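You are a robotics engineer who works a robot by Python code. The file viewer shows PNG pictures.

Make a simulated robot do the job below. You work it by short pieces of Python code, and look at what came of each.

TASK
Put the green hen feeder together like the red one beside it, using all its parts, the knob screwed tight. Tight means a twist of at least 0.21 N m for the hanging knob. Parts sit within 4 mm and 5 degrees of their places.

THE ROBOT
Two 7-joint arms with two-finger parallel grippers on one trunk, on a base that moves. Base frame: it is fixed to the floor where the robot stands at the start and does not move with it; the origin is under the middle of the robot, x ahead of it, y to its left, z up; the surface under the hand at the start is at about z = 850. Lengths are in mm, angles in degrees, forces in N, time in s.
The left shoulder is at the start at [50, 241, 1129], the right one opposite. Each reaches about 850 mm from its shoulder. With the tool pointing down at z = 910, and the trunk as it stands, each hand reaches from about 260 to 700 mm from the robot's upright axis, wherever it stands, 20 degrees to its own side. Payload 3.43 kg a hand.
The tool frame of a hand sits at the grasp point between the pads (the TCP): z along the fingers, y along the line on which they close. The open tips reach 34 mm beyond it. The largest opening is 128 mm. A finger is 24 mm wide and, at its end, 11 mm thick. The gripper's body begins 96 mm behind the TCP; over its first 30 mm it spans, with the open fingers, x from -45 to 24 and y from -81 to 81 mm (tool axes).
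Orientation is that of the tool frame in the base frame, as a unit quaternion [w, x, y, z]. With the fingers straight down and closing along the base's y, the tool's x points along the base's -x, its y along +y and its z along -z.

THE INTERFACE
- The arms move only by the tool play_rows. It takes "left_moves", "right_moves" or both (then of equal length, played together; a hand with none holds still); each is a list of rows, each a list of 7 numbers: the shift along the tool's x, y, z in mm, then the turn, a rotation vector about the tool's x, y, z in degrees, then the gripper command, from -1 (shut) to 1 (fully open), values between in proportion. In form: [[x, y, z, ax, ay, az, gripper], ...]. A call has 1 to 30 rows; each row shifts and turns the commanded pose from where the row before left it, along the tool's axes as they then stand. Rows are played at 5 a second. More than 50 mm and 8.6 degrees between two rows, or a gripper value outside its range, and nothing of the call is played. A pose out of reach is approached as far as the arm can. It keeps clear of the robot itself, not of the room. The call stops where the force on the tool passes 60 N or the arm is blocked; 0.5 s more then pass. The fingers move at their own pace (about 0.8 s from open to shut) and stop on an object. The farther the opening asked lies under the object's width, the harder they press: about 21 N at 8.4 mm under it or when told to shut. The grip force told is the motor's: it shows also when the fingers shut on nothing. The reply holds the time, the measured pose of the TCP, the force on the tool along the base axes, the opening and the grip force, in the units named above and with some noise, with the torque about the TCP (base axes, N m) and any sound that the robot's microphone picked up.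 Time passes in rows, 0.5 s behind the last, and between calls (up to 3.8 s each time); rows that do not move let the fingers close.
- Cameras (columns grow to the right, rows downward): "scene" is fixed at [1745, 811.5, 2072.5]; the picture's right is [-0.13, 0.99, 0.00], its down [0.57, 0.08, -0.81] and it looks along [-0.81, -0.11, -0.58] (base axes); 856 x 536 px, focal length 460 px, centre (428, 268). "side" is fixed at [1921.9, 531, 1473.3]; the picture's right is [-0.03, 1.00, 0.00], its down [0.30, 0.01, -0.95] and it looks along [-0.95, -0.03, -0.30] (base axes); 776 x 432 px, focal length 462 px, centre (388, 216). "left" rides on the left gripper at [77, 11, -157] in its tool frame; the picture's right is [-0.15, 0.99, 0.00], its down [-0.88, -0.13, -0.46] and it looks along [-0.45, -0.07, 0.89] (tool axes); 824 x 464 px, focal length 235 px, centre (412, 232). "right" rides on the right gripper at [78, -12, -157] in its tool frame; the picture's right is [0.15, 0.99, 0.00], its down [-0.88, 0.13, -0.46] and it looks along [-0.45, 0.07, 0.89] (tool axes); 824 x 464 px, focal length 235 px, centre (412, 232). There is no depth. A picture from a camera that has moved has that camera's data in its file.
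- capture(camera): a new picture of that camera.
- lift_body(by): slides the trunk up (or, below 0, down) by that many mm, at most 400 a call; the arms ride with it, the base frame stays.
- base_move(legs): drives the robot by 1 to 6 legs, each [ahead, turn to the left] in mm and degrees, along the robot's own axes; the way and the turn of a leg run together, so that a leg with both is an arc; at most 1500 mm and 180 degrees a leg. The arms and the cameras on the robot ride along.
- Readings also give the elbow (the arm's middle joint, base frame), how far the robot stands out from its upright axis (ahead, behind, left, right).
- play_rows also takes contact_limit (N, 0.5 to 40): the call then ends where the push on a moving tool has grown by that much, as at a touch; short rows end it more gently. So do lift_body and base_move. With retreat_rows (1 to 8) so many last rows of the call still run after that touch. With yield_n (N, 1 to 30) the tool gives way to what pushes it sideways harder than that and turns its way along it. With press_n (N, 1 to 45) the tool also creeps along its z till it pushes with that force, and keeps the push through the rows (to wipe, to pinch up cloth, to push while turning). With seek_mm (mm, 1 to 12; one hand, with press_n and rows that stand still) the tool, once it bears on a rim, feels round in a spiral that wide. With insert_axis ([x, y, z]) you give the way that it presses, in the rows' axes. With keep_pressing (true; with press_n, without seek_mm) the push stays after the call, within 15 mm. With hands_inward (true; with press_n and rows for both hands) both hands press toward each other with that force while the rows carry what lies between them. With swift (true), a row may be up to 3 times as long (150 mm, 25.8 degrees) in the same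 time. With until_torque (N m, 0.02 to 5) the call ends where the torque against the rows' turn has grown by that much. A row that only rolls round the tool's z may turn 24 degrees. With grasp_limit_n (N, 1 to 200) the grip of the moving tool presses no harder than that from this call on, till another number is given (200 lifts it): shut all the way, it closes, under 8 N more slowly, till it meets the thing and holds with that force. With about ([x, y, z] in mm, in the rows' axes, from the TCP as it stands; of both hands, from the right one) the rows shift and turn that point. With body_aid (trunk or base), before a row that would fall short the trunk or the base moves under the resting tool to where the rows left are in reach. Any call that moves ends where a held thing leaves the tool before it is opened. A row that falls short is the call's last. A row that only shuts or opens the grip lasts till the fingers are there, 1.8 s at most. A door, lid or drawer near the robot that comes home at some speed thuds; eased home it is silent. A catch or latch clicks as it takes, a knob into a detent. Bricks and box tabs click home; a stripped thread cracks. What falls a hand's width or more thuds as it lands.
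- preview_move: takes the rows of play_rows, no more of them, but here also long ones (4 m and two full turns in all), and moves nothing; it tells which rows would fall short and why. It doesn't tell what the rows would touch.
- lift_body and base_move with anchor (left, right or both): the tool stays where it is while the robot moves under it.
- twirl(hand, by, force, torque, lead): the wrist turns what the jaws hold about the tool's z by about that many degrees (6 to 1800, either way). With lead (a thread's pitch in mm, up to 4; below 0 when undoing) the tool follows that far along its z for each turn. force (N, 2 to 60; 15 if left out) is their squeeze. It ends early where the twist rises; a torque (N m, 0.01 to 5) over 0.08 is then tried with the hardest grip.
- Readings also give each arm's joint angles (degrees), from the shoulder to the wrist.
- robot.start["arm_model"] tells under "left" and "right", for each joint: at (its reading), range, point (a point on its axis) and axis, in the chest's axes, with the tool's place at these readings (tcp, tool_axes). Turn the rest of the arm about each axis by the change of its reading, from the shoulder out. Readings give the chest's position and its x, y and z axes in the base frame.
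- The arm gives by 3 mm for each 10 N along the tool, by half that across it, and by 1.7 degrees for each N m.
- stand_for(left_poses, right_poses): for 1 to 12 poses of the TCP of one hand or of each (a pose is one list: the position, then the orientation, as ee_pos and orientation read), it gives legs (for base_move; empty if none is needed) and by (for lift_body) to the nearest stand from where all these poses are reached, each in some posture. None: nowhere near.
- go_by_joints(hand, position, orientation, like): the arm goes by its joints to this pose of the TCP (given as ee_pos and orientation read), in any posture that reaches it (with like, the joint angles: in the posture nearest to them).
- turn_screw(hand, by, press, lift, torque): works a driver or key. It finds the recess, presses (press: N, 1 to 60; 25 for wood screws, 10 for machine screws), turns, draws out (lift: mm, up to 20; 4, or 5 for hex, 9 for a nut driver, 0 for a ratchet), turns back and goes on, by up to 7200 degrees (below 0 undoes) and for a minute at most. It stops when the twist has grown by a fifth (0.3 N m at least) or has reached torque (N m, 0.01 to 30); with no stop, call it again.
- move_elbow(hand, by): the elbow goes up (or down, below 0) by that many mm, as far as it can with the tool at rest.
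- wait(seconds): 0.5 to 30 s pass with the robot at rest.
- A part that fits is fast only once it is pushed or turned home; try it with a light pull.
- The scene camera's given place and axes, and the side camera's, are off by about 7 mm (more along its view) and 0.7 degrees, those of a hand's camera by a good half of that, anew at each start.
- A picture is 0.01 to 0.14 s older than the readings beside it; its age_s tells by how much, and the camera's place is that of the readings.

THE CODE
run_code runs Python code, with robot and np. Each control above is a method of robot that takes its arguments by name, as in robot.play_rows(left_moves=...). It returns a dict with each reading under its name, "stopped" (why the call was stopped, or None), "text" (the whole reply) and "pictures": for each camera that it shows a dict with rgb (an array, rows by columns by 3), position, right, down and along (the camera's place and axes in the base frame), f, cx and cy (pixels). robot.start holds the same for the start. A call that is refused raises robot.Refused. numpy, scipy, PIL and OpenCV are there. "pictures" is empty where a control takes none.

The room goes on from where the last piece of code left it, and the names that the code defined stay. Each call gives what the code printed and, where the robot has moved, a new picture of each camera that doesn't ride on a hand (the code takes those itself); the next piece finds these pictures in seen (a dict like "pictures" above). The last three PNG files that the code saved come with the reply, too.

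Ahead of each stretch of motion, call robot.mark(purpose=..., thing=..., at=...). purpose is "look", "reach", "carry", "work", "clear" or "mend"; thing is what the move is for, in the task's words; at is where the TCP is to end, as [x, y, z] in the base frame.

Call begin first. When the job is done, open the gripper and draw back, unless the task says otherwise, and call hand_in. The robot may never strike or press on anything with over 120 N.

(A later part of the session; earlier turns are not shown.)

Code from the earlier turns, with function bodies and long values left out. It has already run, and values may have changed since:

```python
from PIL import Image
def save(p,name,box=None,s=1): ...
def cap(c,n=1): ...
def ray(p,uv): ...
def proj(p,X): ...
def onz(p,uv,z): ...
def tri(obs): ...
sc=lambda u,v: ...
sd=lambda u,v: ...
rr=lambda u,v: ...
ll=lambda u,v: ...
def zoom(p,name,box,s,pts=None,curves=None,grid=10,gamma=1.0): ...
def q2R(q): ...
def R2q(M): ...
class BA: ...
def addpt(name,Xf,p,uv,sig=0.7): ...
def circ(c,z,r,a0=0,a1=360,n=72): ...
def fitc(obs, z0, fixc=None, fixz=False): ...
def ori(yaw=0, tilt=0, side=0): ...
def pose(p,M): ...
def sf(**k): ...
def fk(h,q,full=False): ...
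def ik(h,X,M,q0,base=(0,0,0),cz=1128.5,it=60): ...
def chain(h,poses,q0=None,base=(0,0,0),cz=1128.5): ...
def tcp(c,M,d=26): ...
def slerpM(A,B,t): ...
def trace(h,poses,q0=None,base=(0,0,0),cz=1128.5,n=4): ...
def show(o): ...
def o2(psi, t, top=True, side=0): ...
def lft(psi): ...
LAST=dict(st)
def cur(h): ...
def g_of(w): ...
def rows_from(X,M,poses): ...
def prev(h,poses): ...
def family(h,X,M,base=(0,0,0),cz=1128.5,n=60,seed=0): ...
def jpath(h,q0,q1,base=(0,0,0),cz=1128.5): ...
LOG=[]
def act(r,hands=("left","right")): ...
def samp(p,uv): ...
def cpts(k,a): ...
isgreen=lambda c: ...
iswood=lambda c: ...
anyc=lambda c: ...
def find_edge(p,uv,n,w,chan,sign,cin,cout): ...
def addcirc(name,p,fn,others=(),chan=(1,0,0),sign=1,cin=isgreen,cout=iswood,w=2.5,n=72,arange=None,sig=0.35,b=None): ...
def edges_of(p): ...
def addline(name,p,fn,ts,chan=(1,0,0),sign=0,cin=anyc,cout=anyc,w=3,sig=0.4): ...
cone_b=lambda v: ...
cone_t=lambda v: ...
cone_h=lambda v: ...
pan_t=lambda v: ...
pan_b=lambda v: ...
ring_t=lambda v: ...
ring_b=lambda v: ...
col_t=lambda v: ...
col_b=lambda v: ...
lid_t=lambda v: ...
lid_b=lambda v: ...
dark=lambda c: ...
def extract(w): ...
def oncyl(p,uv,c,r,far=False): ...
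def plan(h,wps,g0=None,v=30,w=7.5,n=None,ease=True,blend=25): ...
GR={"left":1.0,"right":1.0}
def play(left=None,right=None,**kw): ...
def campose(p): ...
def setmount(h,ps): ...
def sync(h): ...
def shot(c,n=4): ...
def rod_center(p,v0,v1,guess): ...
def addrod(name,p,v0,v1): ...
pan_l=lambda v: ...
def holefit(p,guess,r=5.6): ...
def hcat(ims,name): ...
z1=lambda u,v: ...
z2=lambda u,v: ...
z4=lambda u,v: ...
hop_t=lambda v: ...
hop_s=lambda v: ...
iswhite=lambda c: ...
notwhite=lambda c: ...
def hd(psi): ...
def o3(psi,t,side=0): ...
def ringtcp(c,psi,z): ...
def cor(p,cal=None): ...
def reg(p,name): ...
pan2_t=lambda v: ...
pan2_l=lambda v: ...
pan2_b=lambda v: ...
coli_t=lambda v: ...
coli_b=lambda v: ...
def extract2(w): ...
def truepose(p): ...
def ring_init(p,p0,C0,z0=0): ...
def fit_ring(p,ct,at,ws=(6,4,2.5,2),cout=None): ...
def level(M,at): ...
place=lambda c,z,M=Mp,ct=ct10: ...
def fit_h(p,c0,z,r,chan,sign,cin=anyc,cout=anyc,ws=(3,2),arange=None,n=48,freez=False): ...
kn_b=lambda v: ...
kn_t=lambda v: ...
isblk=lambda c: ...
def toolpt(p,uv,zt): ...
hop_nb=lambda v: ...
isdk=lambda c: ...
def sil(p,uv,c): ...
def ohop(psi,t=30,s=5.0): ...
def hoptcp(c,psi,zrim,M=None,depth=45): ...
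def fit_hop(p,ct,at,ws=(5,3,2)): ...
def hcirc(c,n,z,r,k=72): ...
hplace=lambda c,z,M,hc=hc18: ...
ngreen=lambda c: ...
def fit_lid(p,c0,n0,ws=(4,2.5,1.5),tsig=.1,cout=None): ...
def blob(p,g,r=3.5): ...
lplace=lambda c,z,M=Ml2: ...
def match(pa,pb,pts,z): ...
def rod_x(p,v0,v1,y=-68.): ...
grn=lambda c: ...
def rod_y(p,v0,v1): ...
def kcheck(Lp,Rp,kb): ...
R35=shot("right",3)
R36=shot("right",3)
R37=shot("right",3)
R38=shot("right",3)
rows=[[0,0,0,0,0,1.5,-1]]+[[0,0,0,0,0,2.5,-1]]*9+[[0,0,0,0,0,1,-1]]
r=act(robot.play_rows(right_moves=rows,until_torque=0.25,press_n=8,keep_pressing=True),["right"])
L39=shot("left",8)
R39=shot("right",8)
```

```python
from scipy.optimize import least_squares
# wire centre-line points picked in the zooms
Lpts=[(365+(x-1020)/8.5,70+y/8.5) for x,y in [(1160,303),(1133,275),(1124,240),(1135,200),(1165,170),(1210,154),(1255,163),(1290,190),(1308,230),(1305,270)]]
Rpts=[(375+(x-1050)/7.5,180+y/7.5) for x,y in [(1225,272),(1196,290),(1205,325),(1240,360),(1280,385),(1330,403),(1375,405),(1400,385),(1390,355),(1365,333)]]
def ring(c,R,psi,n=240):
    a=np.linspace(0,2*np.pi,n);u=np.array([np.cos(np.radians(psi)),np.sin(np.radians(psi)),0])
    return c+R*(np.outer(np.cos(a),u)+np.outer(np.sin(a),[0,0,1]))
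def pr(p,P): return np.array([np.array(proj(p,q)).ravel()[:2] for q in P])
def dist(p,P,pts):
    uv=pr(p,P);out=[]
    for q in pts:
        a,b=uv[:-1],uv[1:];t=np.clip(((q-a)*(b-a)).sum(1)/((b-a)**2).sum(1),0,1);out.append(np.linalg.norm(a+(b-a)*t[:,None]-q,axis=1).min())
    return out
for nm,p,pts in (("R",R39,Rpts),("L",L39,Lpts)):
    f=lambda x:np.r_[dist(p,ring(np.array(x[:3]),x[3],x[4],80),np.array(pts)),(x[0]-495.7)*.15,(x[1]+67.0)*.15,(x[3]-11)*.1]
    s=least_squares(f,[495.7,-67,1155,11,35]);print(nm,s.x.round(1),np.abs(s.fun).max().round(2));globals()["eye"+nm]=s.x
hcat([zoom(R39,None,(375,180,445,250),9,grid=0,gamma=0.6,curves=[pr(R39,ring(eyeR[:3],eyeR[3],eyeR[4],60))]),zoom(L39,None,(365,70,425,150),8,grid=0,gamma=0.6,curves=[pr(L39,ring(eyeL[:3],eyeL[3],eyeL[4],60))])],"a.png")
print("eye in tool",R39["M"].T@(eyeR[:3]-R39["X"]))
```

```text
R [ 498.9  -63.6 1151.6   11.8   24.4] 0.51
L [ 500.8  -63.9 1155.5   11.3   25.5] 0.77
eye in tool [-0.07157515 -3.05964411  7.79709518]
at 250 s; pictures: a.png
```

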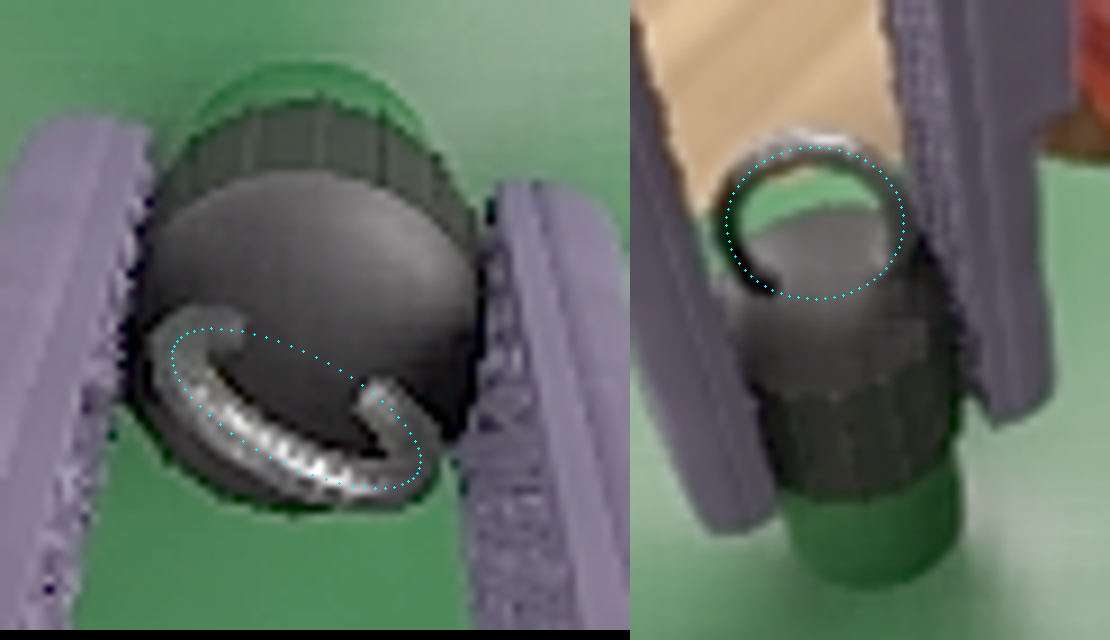

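```python
robot.mark(purpose="reach",thing="hanging knob (by its eye)",at=[496,-66.3,1184.5])
g=g_of(42)
w=np.array([.5,1,1,1,1,1,1,1,.8,.4]);w=w/w.sum()
rows=[[0,0,0,0,0,0,g]]+[[0,0,-27*a,0,0,-71.5*a,g] for a in w]
r=act(robot.play_rows(right_moves=rows),["right"]);GR["right"]=g
L40=shot("left",6);R40=shot("right",6)
hcat([zoom(R40,None,(370,150,450,230),9,grid=10,gamma=0.6),zoom(L40,None,(355,55,435,145),8,grid=10,gamma=0.6)],"a.png")
print(R40["X"].round(1),np.degrees(np.arctan2(R40["M"][1,0],R40["M"][0,0])).round(1))
```

```text
t 253.3 stopped: None
  right [497.0, -64.2, 1181.6] [-0.004, 0.981, 0.194, -0.001] F [-0.1, -0.2, 0.6] T [0.0, 0.0, 0.01] w 42.0 gf 0.0 q [137.1, 18.8, -101.1, 82.9, -46.3, 100.4, 41.5]
  > right joints allow a turn about the tool's z of: [160.0, -220.0]
[ 496.9  -65.7 1182.1] 22.3
at 253 s; pictures: scene, side, a.png
```

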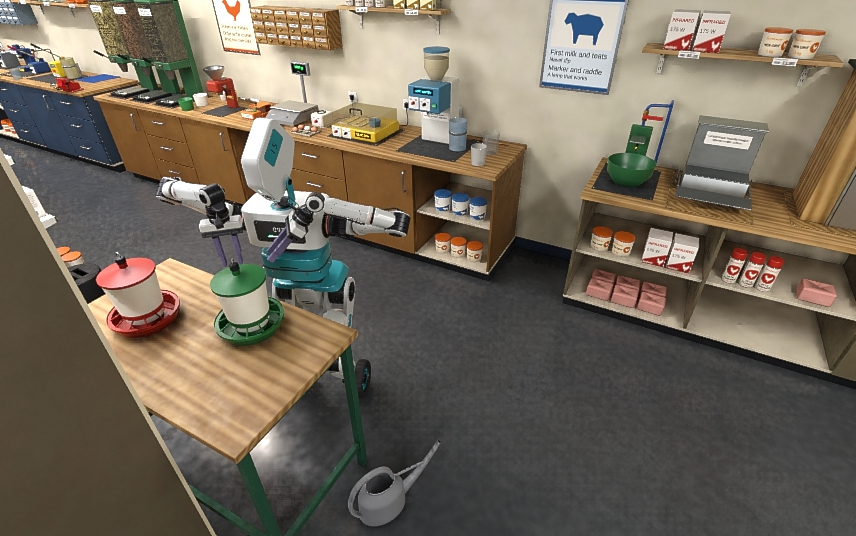

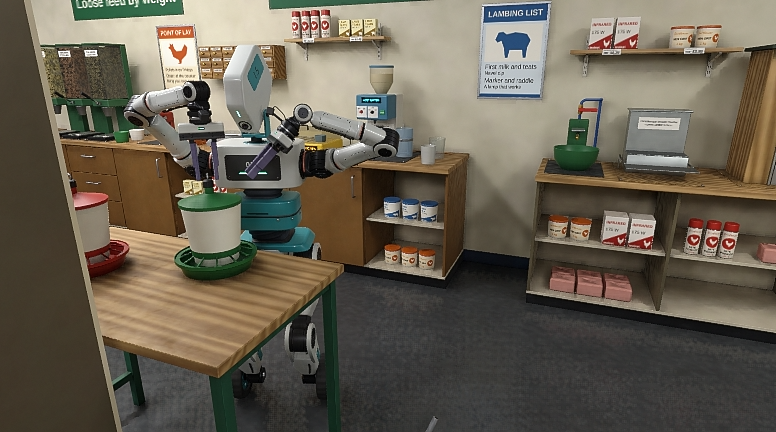

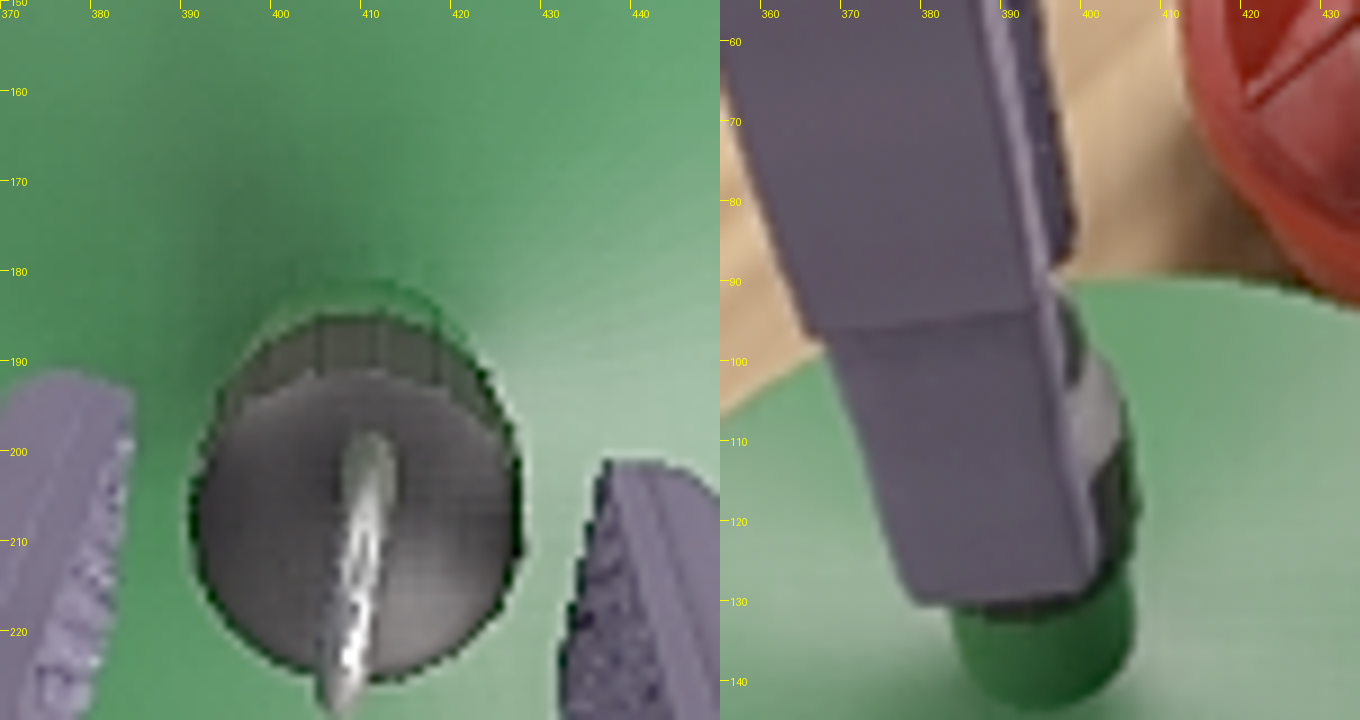

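```python
# joint fit of knob in L39 (left cam) : bottom rim, top rim, eye; scale fixed by r=16
Lz=lambda x,y:(365+(x-1020)/8.5,70+y/8.5)
bot=[Lz(1200,524),Lz(1250,532),Lz(1300,523),Lz(1340,500)]
top=[Lz(1190,415),Lz(1240,422),Lz(1280,414),Lz(1320,395)]
sil=[Lz(1170,232),Lz(1220,218),Lz(1270,220)]
def hc(c,z,r,n=80):
    a=np.linspace(0,2*np.pi,n);return np.c_[c[0]+r*np.cos(a),c[1]+r*np.sin(a),np.full(n,z)]
def f(x):
    c=x[:2]
    return np.r_[dist(L39,hc(c,1124,16),np.array(bot)),dist(L39,hc(c,x[2],16),np.array(top)),dist(L39,ring(np.r_[c,x[3]],x[4],25,80),np.array(Lpts))]
s=least_squares(f,[497,-66,1143,1157,11.3]);print(s.x.round(1),np.abs(s.fun).max().round(2))
c=s.x[:2]
u=np.array([np.cos(np.radians(25)),np.sin(np.radians(25)),0]);n=np.array([-u[1],u[0],0])
for nm,uv in (("left foot",Lz(1168,306)),("right foot",Lz(1295,292)),("eye top",Lz(1210,137))):
    P=np.array(onz(L39,uv,1100)).ravel();o=np.array(L39["position"]);d=P-o;t=((np.r_[c,0]-o)@n)/(d@n);Q=o+t*d;print(nm,((Q-np.r_[c,0])@u).round(1),Q[2].round(1))
cv=[pr(L39,hc(c,1124,16)),pr(L39,hc(c,s.x[2],16)),pr(L39,ring(np.r_[c,s.x[3]],s.x[4],25,60))]
# fingertip outline of the right hand as the left camera sees it
X,M=np.array([496.5,-65.5,1181.8])+np.r_[c-[495.7,-67],0],R40["M"]
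tips=[X+M@np.array([a,b,34]) for a in (-12,12) for b in (-32,-21,21,32)]
hcat([zoom(L39,None,(365,70,425,150),9,grid=0,gamma=0.6,curves=cv),zoom(L40,None,(355,70,425,150),9,grid=0,gamma=0.6,pts=pr(L40,tips))],"a.png")
```

```text
[ 501.1  -64.4 1143.1 1155.1   11.3] 0.64
left foot 7.9 1147.0
right foot -8.0 1146.0
eye top -1.8 1168.8
at 253 s; pictures: a.png
```

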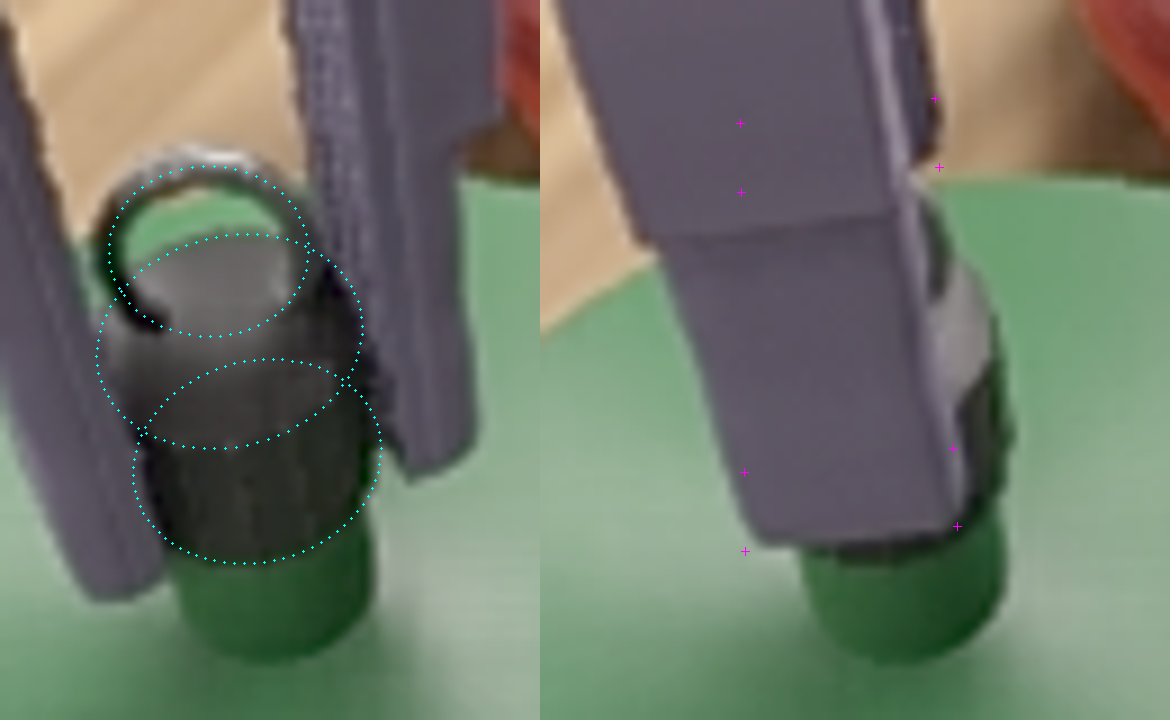

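```python
rows=[[0,0,-2.2,0,0,0,g_of(28)],[0,0,0,0,0,0,g_of(14)],[0,0,0,0,0,0,g_of(7)],[0,0,0,0,0,0,-1],[0,0,0,0,0,0,-1],[0,0,0,0,0,0,-1]]
r=act(robot.play_rows(right_moves=rows),["right"]);GR["right"]=-1;print(r.get("right_mean force"))
L41=shot("left",6);R41=shot("right",6)
hcat([zoom(R41,None,(370,160,450,240),9,grid=10,gamma=0.6),zoom(L41,None,(355,55,435,145),8,grid=10,gamma=0.6)],"a.png")
hcat([zoom(globals()[k],None,(370,195,480,275),7,grid=0,gamma=0.6) for k in ("L39","L41")],"b.png")
```

```text
t 254.9 stopped: None
  right [497.3, -65.8, 1183.6] [-0.003, 0.981, 0.196, -0.001] F [-1.0, -0.3, 0.0] T [-0.09, -0.03, 0.04] w 4.3 gf 21.0 q [137.2, 18.7, -101.0, 82.5, -46.2, 100.8, 41.2]
  > right joints allow a turn about the tool's z of: [160.0, -220.0]
[-0.07, -0.21, 0.05]
at 255 s; pictures: scene, side, a.png, b.png
```

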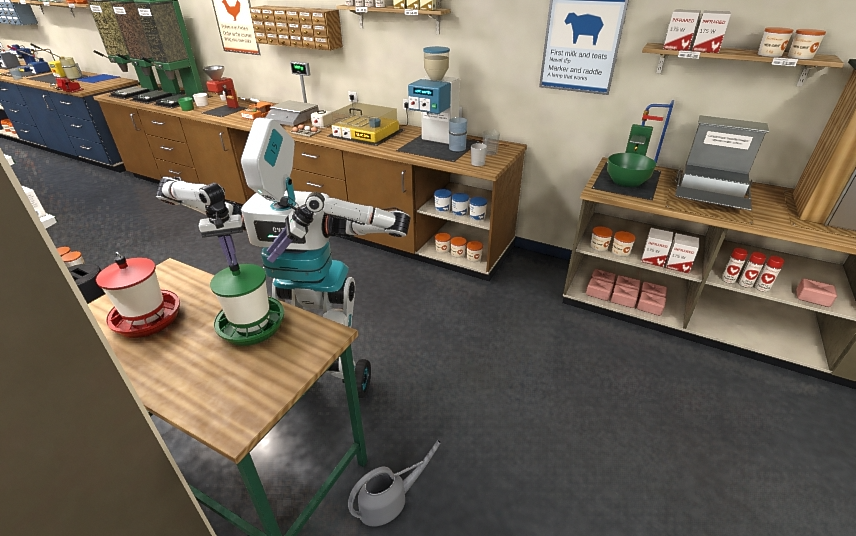

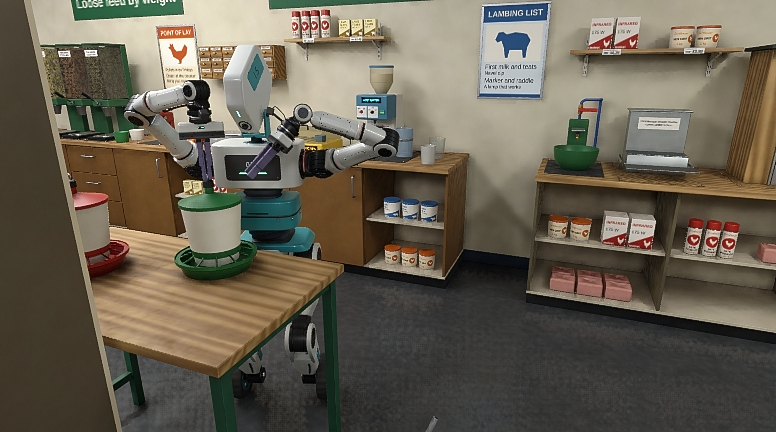

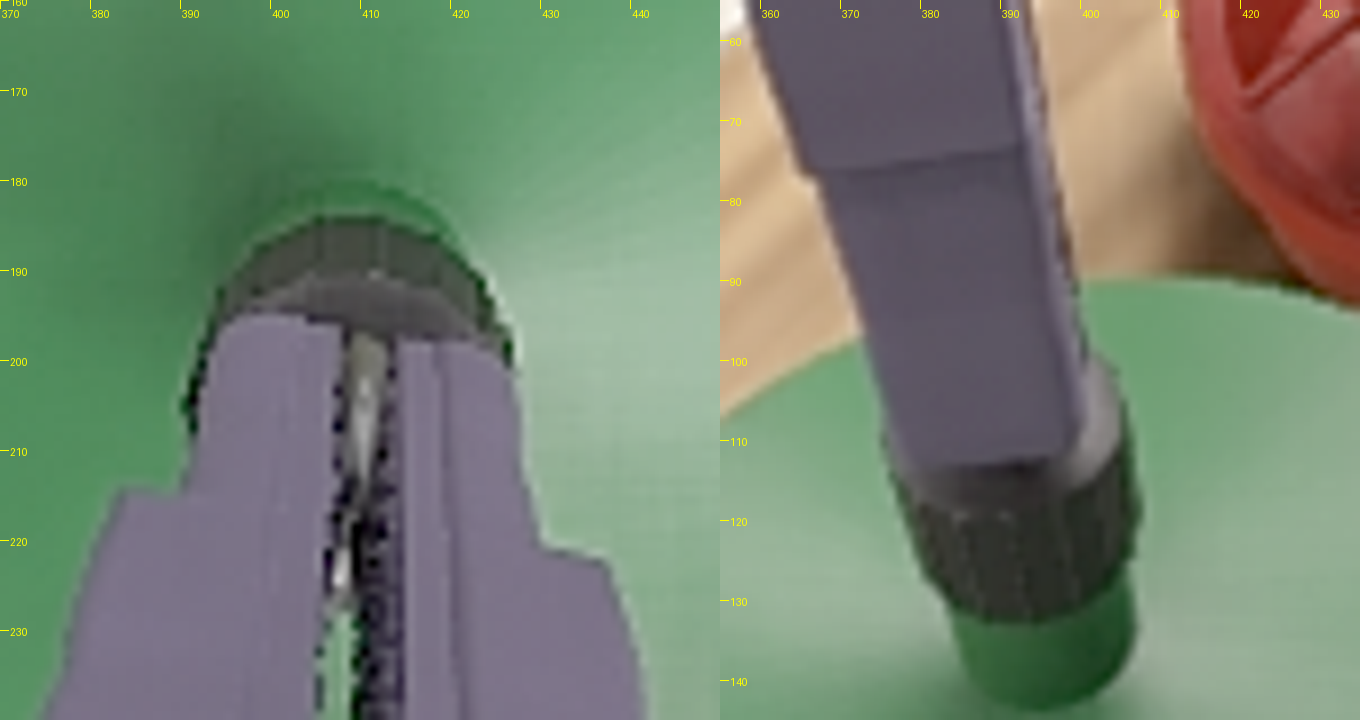

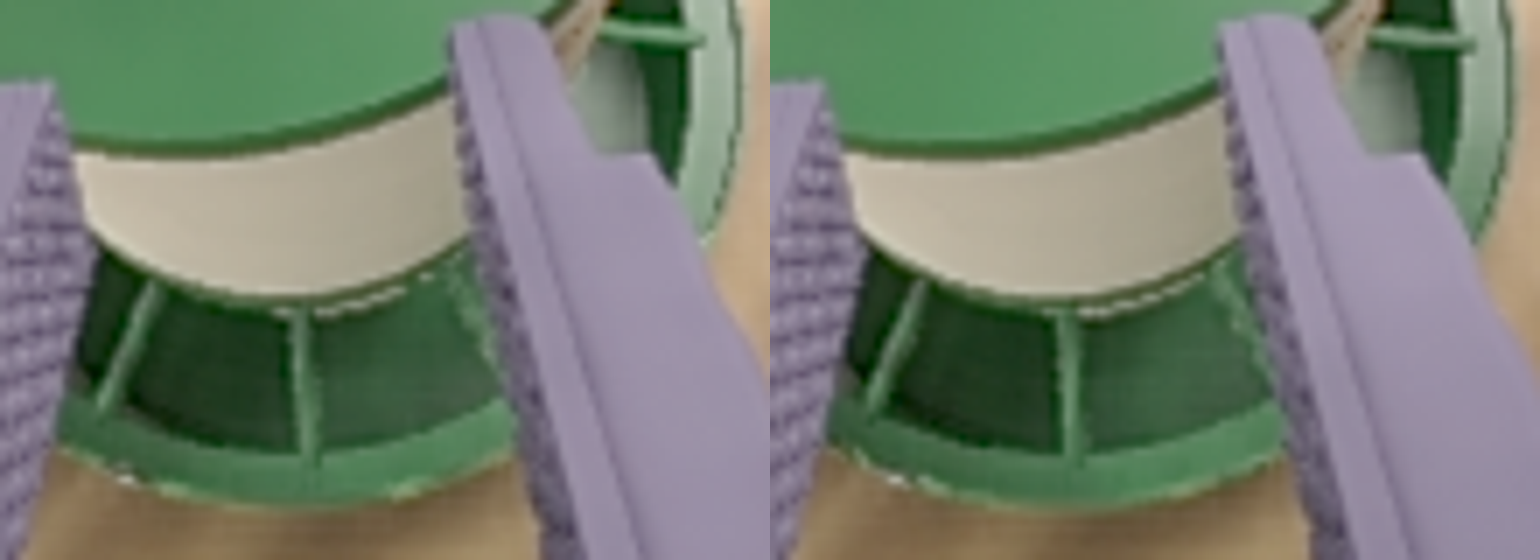

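```python
robot.mark(purpose="work",thing="hanging knob",at=[496.5,-66,1183])
rows=[[0,0,0,0,0,0,-1]]*2+[[0,0,0,0,0,0.75,-1]]*10
r=act(robot.play_rows(right_moves=rows,until_torque=0.36,press_n=7,keep_pressing=True),["right"])
L42=shot("left",6);R42=shot("right",6)
hcat([zoom(R42,None,(370,160,450,240),9,grid=10,gamma=0.6),zoom(L42,None,(355,55,435,145),8,grid=10,gamma=0.6)],"a.png")
hcat([zoom(globals()[k],None,(370,195,480,275),7,grid=0,gamma=0.6) for k in ("L41","L42")],"b.png")
for p in (R41,R42): print(np.degrees(np.arctan2(p["M"][1,0],p["M"][0,0])))
```

```text
t 257.9 stopped: None
  right [497.1, -65.8, 1183.6] [-0.003, 0.99, 0.138, 0.002] F [0.9, -1.2, 7.5] T [-0.12, 0.05, 0.34] w 4.0 gf 21.4 q [138.0, 18.6, -102.1, 82.8, -45.7, 100.1, 47.5]
  > right joints allow a turn about the tool's z of: [150.0, -230.0]
22.550427233251792
15.880524252835512
at 258 s; pictures: scene, side, a.png, b.png
```

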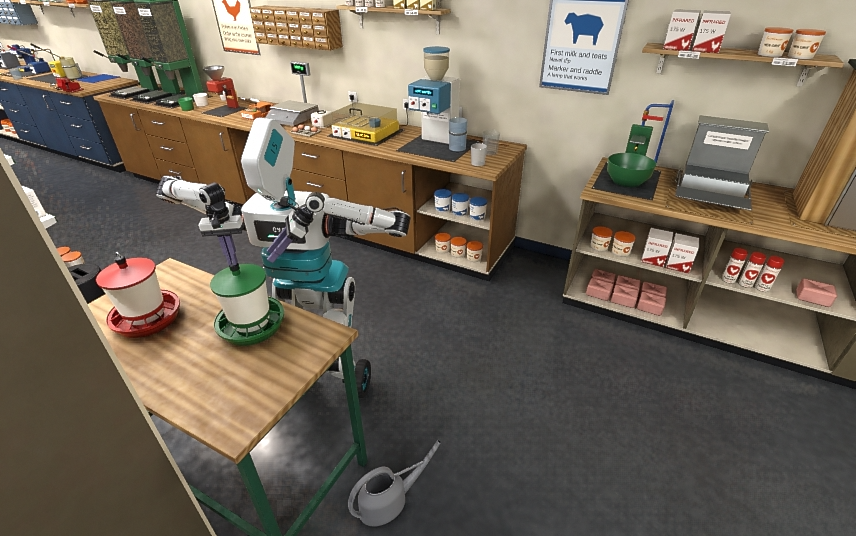

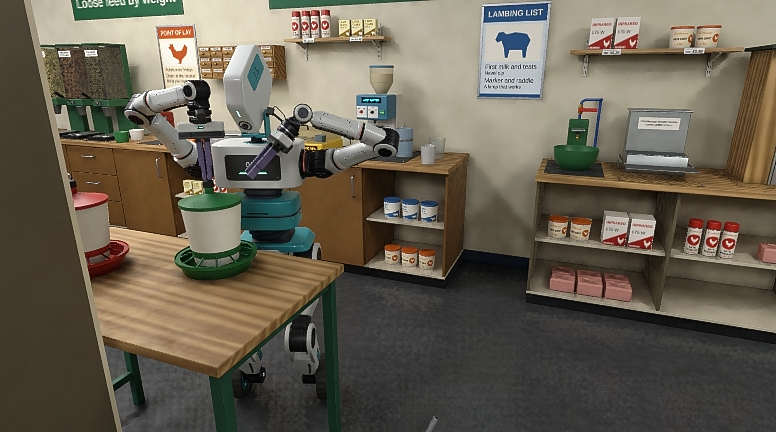

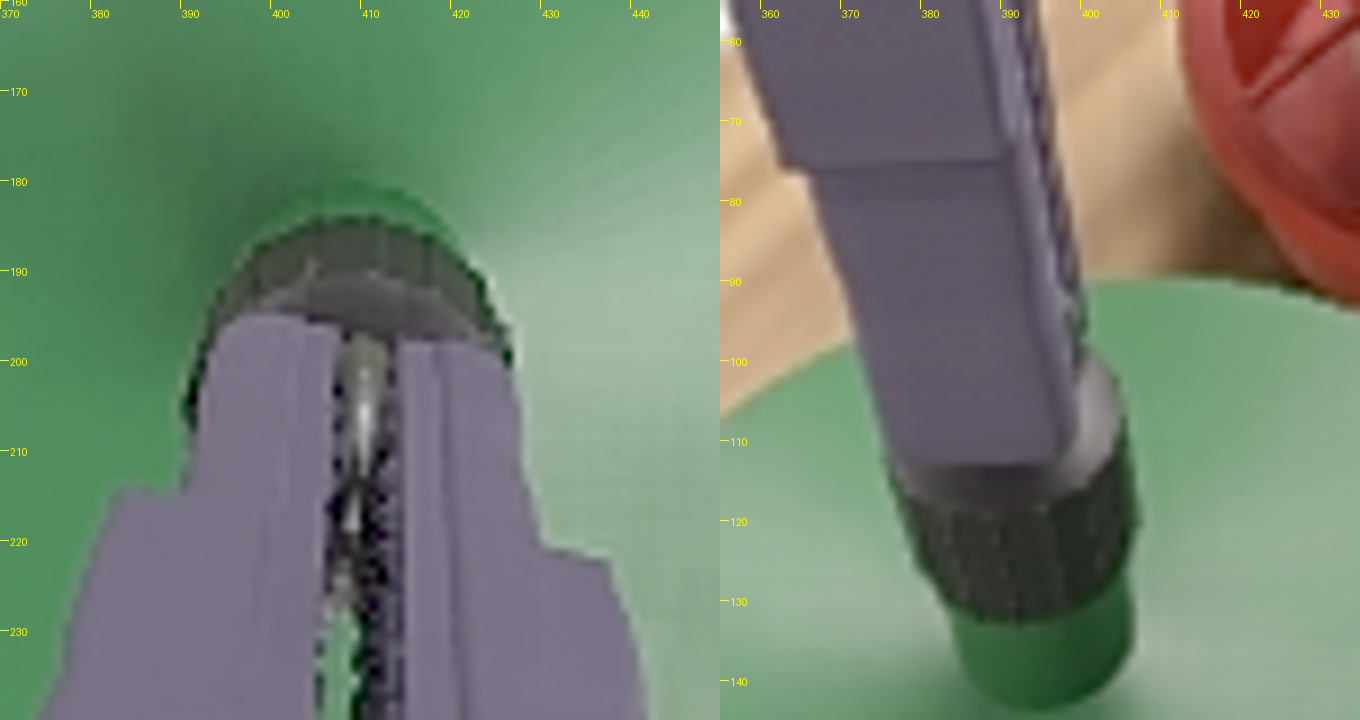

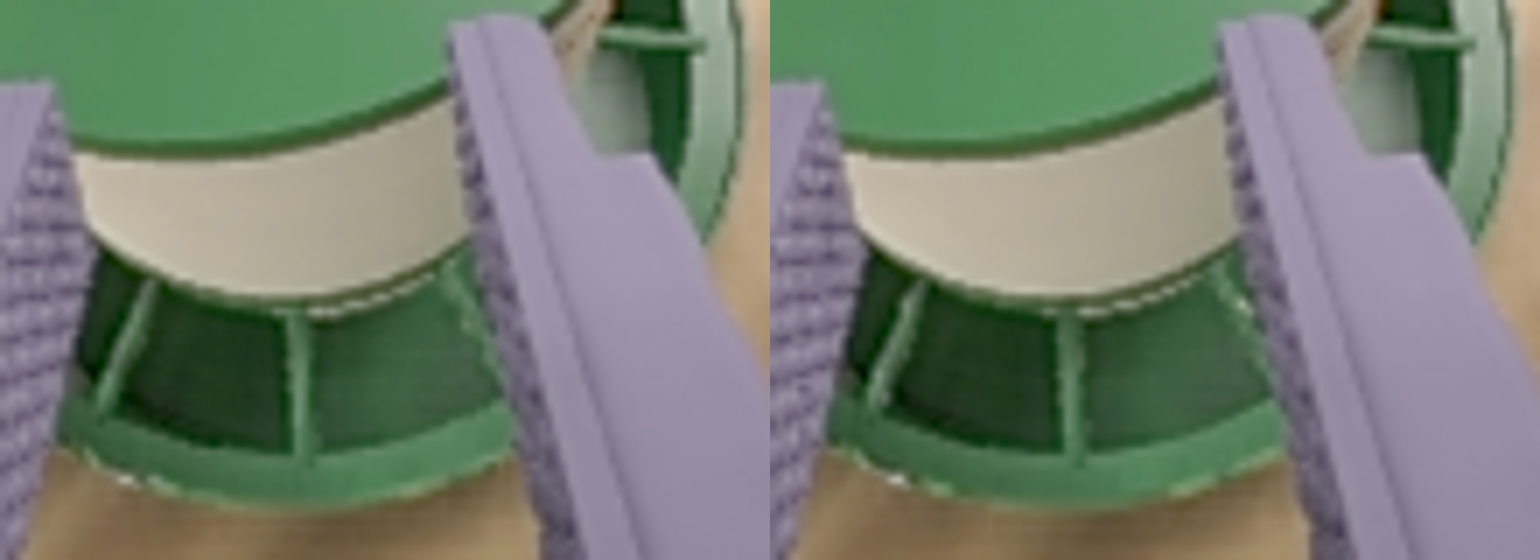

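```python
r=act(robot.wait(seconds=0.5),["right"]);print(r.get("right_mean force"))
Xr,Mr=cur("right");Xl,Ml=cur("left")
gO=g_of(90)
GR["right"]=g_of(36)
pr_=plan("right",[(Xr+[0,0,55],Mr,g_of(70)),([440,-215,1265],Mr,gO)],v=28,blend=25)
pr_=[(Xr+[0,0,2.2],Mr,g_of(24)),(Xr+[0,0,4],Mr,g_of(36))]+[(a+[0,0,4],b,c) for a,b,c in pr_]
pl_=plan("left",[([385,185,1235],Ml,gO)],n=len(pr_))
GR["right"]=-1
print(len(pr_),len(pl_))
for a,b in zip(pr_,pl_): print(a[0].round(0),round(a[2],2),b[0].round(0))
print(robot.preview_move(left_moves=rows_from(Xl,Ml,pl_),right_moves=rows_from(Xr,Mr,pr_))["text"])
```

```text
t 258.4 stopped: None
  right [497.2, -65.8, 1183.6] [-0.002, 0.991, 0.136, 0.001] F [1.8, -0.5, 6.8] T [-0.05, 0.1, 0.26] w 4.0 gf 20.6 q [138.0, 18.6, -102.1, 82.7, -45.6, 100.1, 47.6]
[1.15, -0.98, 7.22]
12 12
[ 497.  -66. 1186.] -0.62 [ 427.   73. 1177.]
[ 497.  -66. 1188.] -0.44 [ 423.   84. 1183.]
[ 497.  -66. 1200.] -0.31 [ 418.   95. 1189.]
[ 497.  -67. 1225.] -0.07 [ 414.  106. 1194.]
[ 493.  -77. 1241.] 0.11 [ 410.  118. 1200.]
[ 485.  -97. 1248.] 0.16 [ 406.  129. 1206.]
[ 476. -120. 1252.] 0.21 [ 402.  140. 1212.]
[ 467. -144. 1256.] 0.26 [ 398.  151. 1217.]
[ 458. -167. 1261.] 0.31 [ 394.  162. 1223.]
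[ 449. -190. 1265.] 0.35 [ 389.  173. 1229.]
[ 443. -207. 1268.] 0.39 [ 386.  181. 1233.]
[ 440. -215. 1269.] 0.41 [ 385.  185. 1235.]
every row is in reach
at 258 s; pictures: scene, side
```

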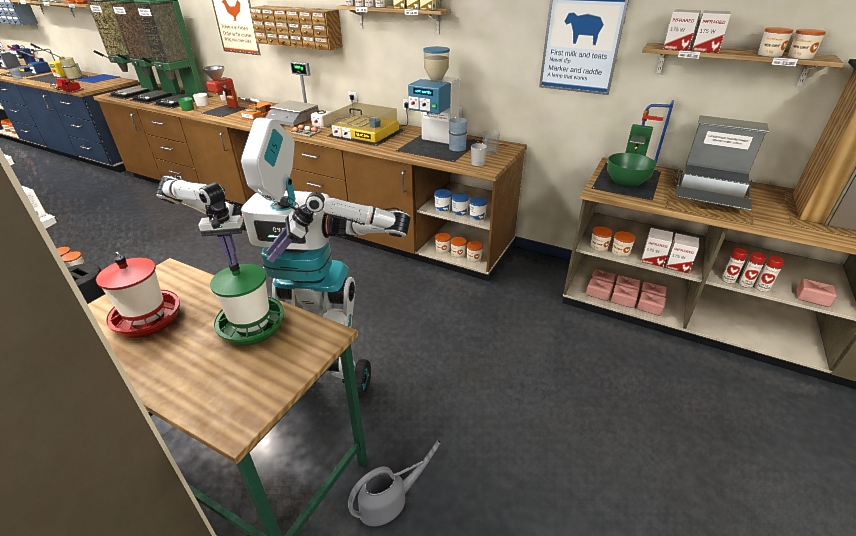

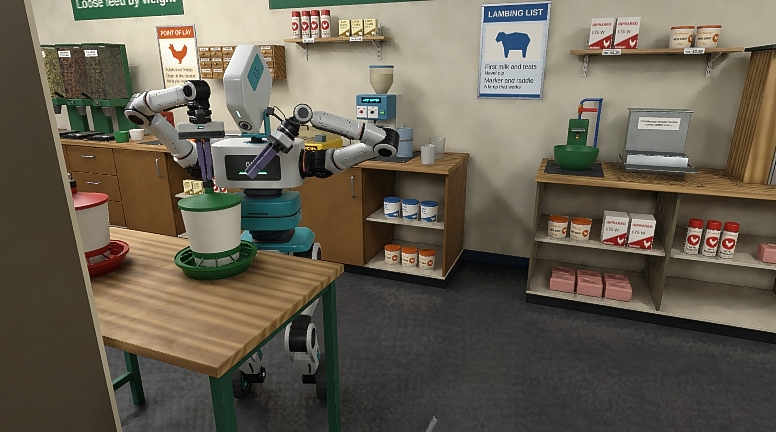

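```python
for i in range(4):
    r=robot.wait(seconds=0.5);LAST.update(r);print(r["t"],r["right_torque"],r["right_orientation"],r["right_mean force"],r["right_grip_width"],r["right_joint angles"][-1], r["left_torque"])
L43=shot("left",6)
hcat([zoom(globals()[k],None,(370,195,480,275),7,grid=0,gamma=0.6) for k in ("L42","L43")],"b.png")
```

```text
258.9 [-0.09, 0.01, 0.25] [-0.002, 0.991, 0.136, 0.001] [0.87, -0.49, 6.78] 4.0 47.7 [0.02, 0.04, 0.02]
259.4 [-0.09, 0.05, 0.25] [-0.002, 0.991, 0.135, 0.001] [0.83, -0.51, 6.92] 4.0 47.7 [-0.03, -0.03, 0.0]
259.9 [-0.06, 0.04, 0.26] [-0.002, 0.991, 0.135, 0.001] [0.66, -0.16, 6.74] 4.0 47.8 [0.01, 0.01, 0.01]
260.5 [-0.06, 0.01, 0.18] [-0.002, 0.991, 0.135, 0.001] [0.98, -0.52, 7.13] 4.0 47.8 [0.0, 0.0, 0.01]
at 260 s; pictures: scene, side, b.png
```

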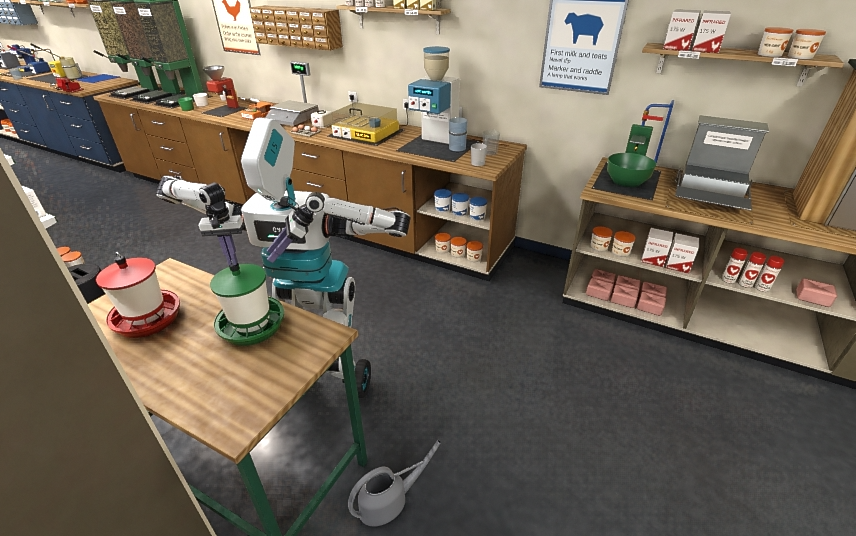

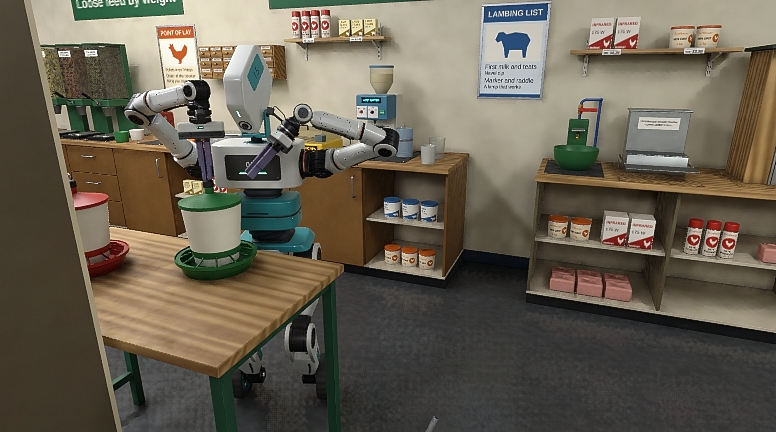

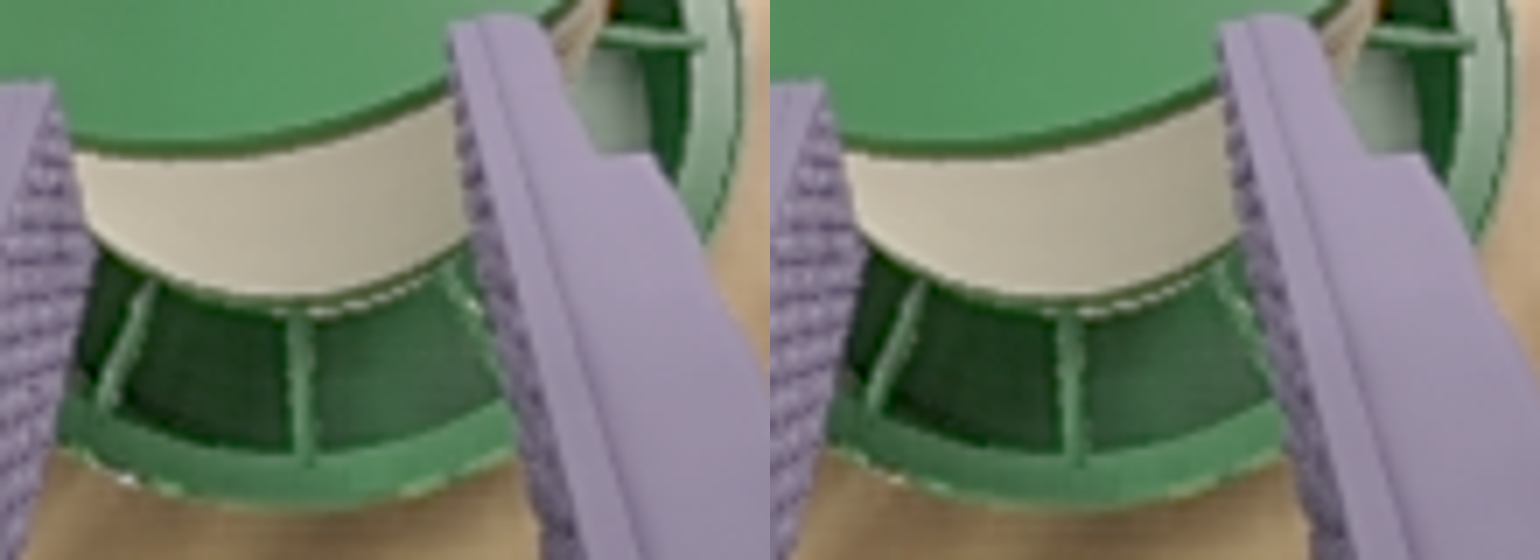

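```python
robot.mark(purpose="clear",thing="hanging knob",at=[440,-215,1269])
Xr,Mr=cur("right");Xl,Ml=cur("left")
GR["right"]=g_of(36)
pr_=plan("right",[(Xr+[0,0,55],Mr,g_of(70)),([440,-215,1265],Mr,gO)],v=28,blend=25)
pr_=[(Xr+[0,0,1.0],Mr,g_of(24)),(Xr+[0,0,2],Mr,g_of(30)),(Xr+[0,0,4],Mr,g_of(36))]+[(a+[0,0,4],b,c) for a,b,c in pr_]
pl_=plan("left",[([385,185,1235],Ml,gO)],n=len(pr_))
r=play(left=pl_,right=pr_)
S44=shot("scene",8);D44=shot("side",8);L44=shot("left",6);R44=shot("right",6)
Image.fromarray(L44["rgb"]).resize((1648,928),Image.BICUBIC).save("a.png")
Image.fromarray(R44["rgb"]).resize((1648,928),Image.BICUBIC).save("b.png")
hcat([zoom(S44,None,(90,235,300,360),4,grid=0),zoom(D44,None,(60,160,270,290),3.8,grid=0)],"c.png")
```

```text
t 263.5 stopped: None
  left [383.2, 185.9, 1236.2] [0.207, 0.781, -0.495, 0.321] F [0.3, -0.1, -0.2] T [0.01, 0.02, 0.0] w 90.3 gf 0.0 q [128.5, 75.1, -67.2, 122.0, -42.0, 85.2, 3.0]
  right [438.7, -213.3, 1265.3] [-0.004, 0.991, 0.131, -0.002] F [0.2, 0.4, 0.4] T [-0.02, 0.01, -0.06] w 89.5 gf 0.1 q [154.1, 37.8, -108.3, 86.5, -40.1, 115.2, 37.2]
  > left joints allow a turn about the tool's z of: [180.0, -170.0]
  > right joints allow a turn about the tool's z of: [140.0, -210.0]
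at 263 s; pictures: scene, side, a.png, b.png, c.png
```

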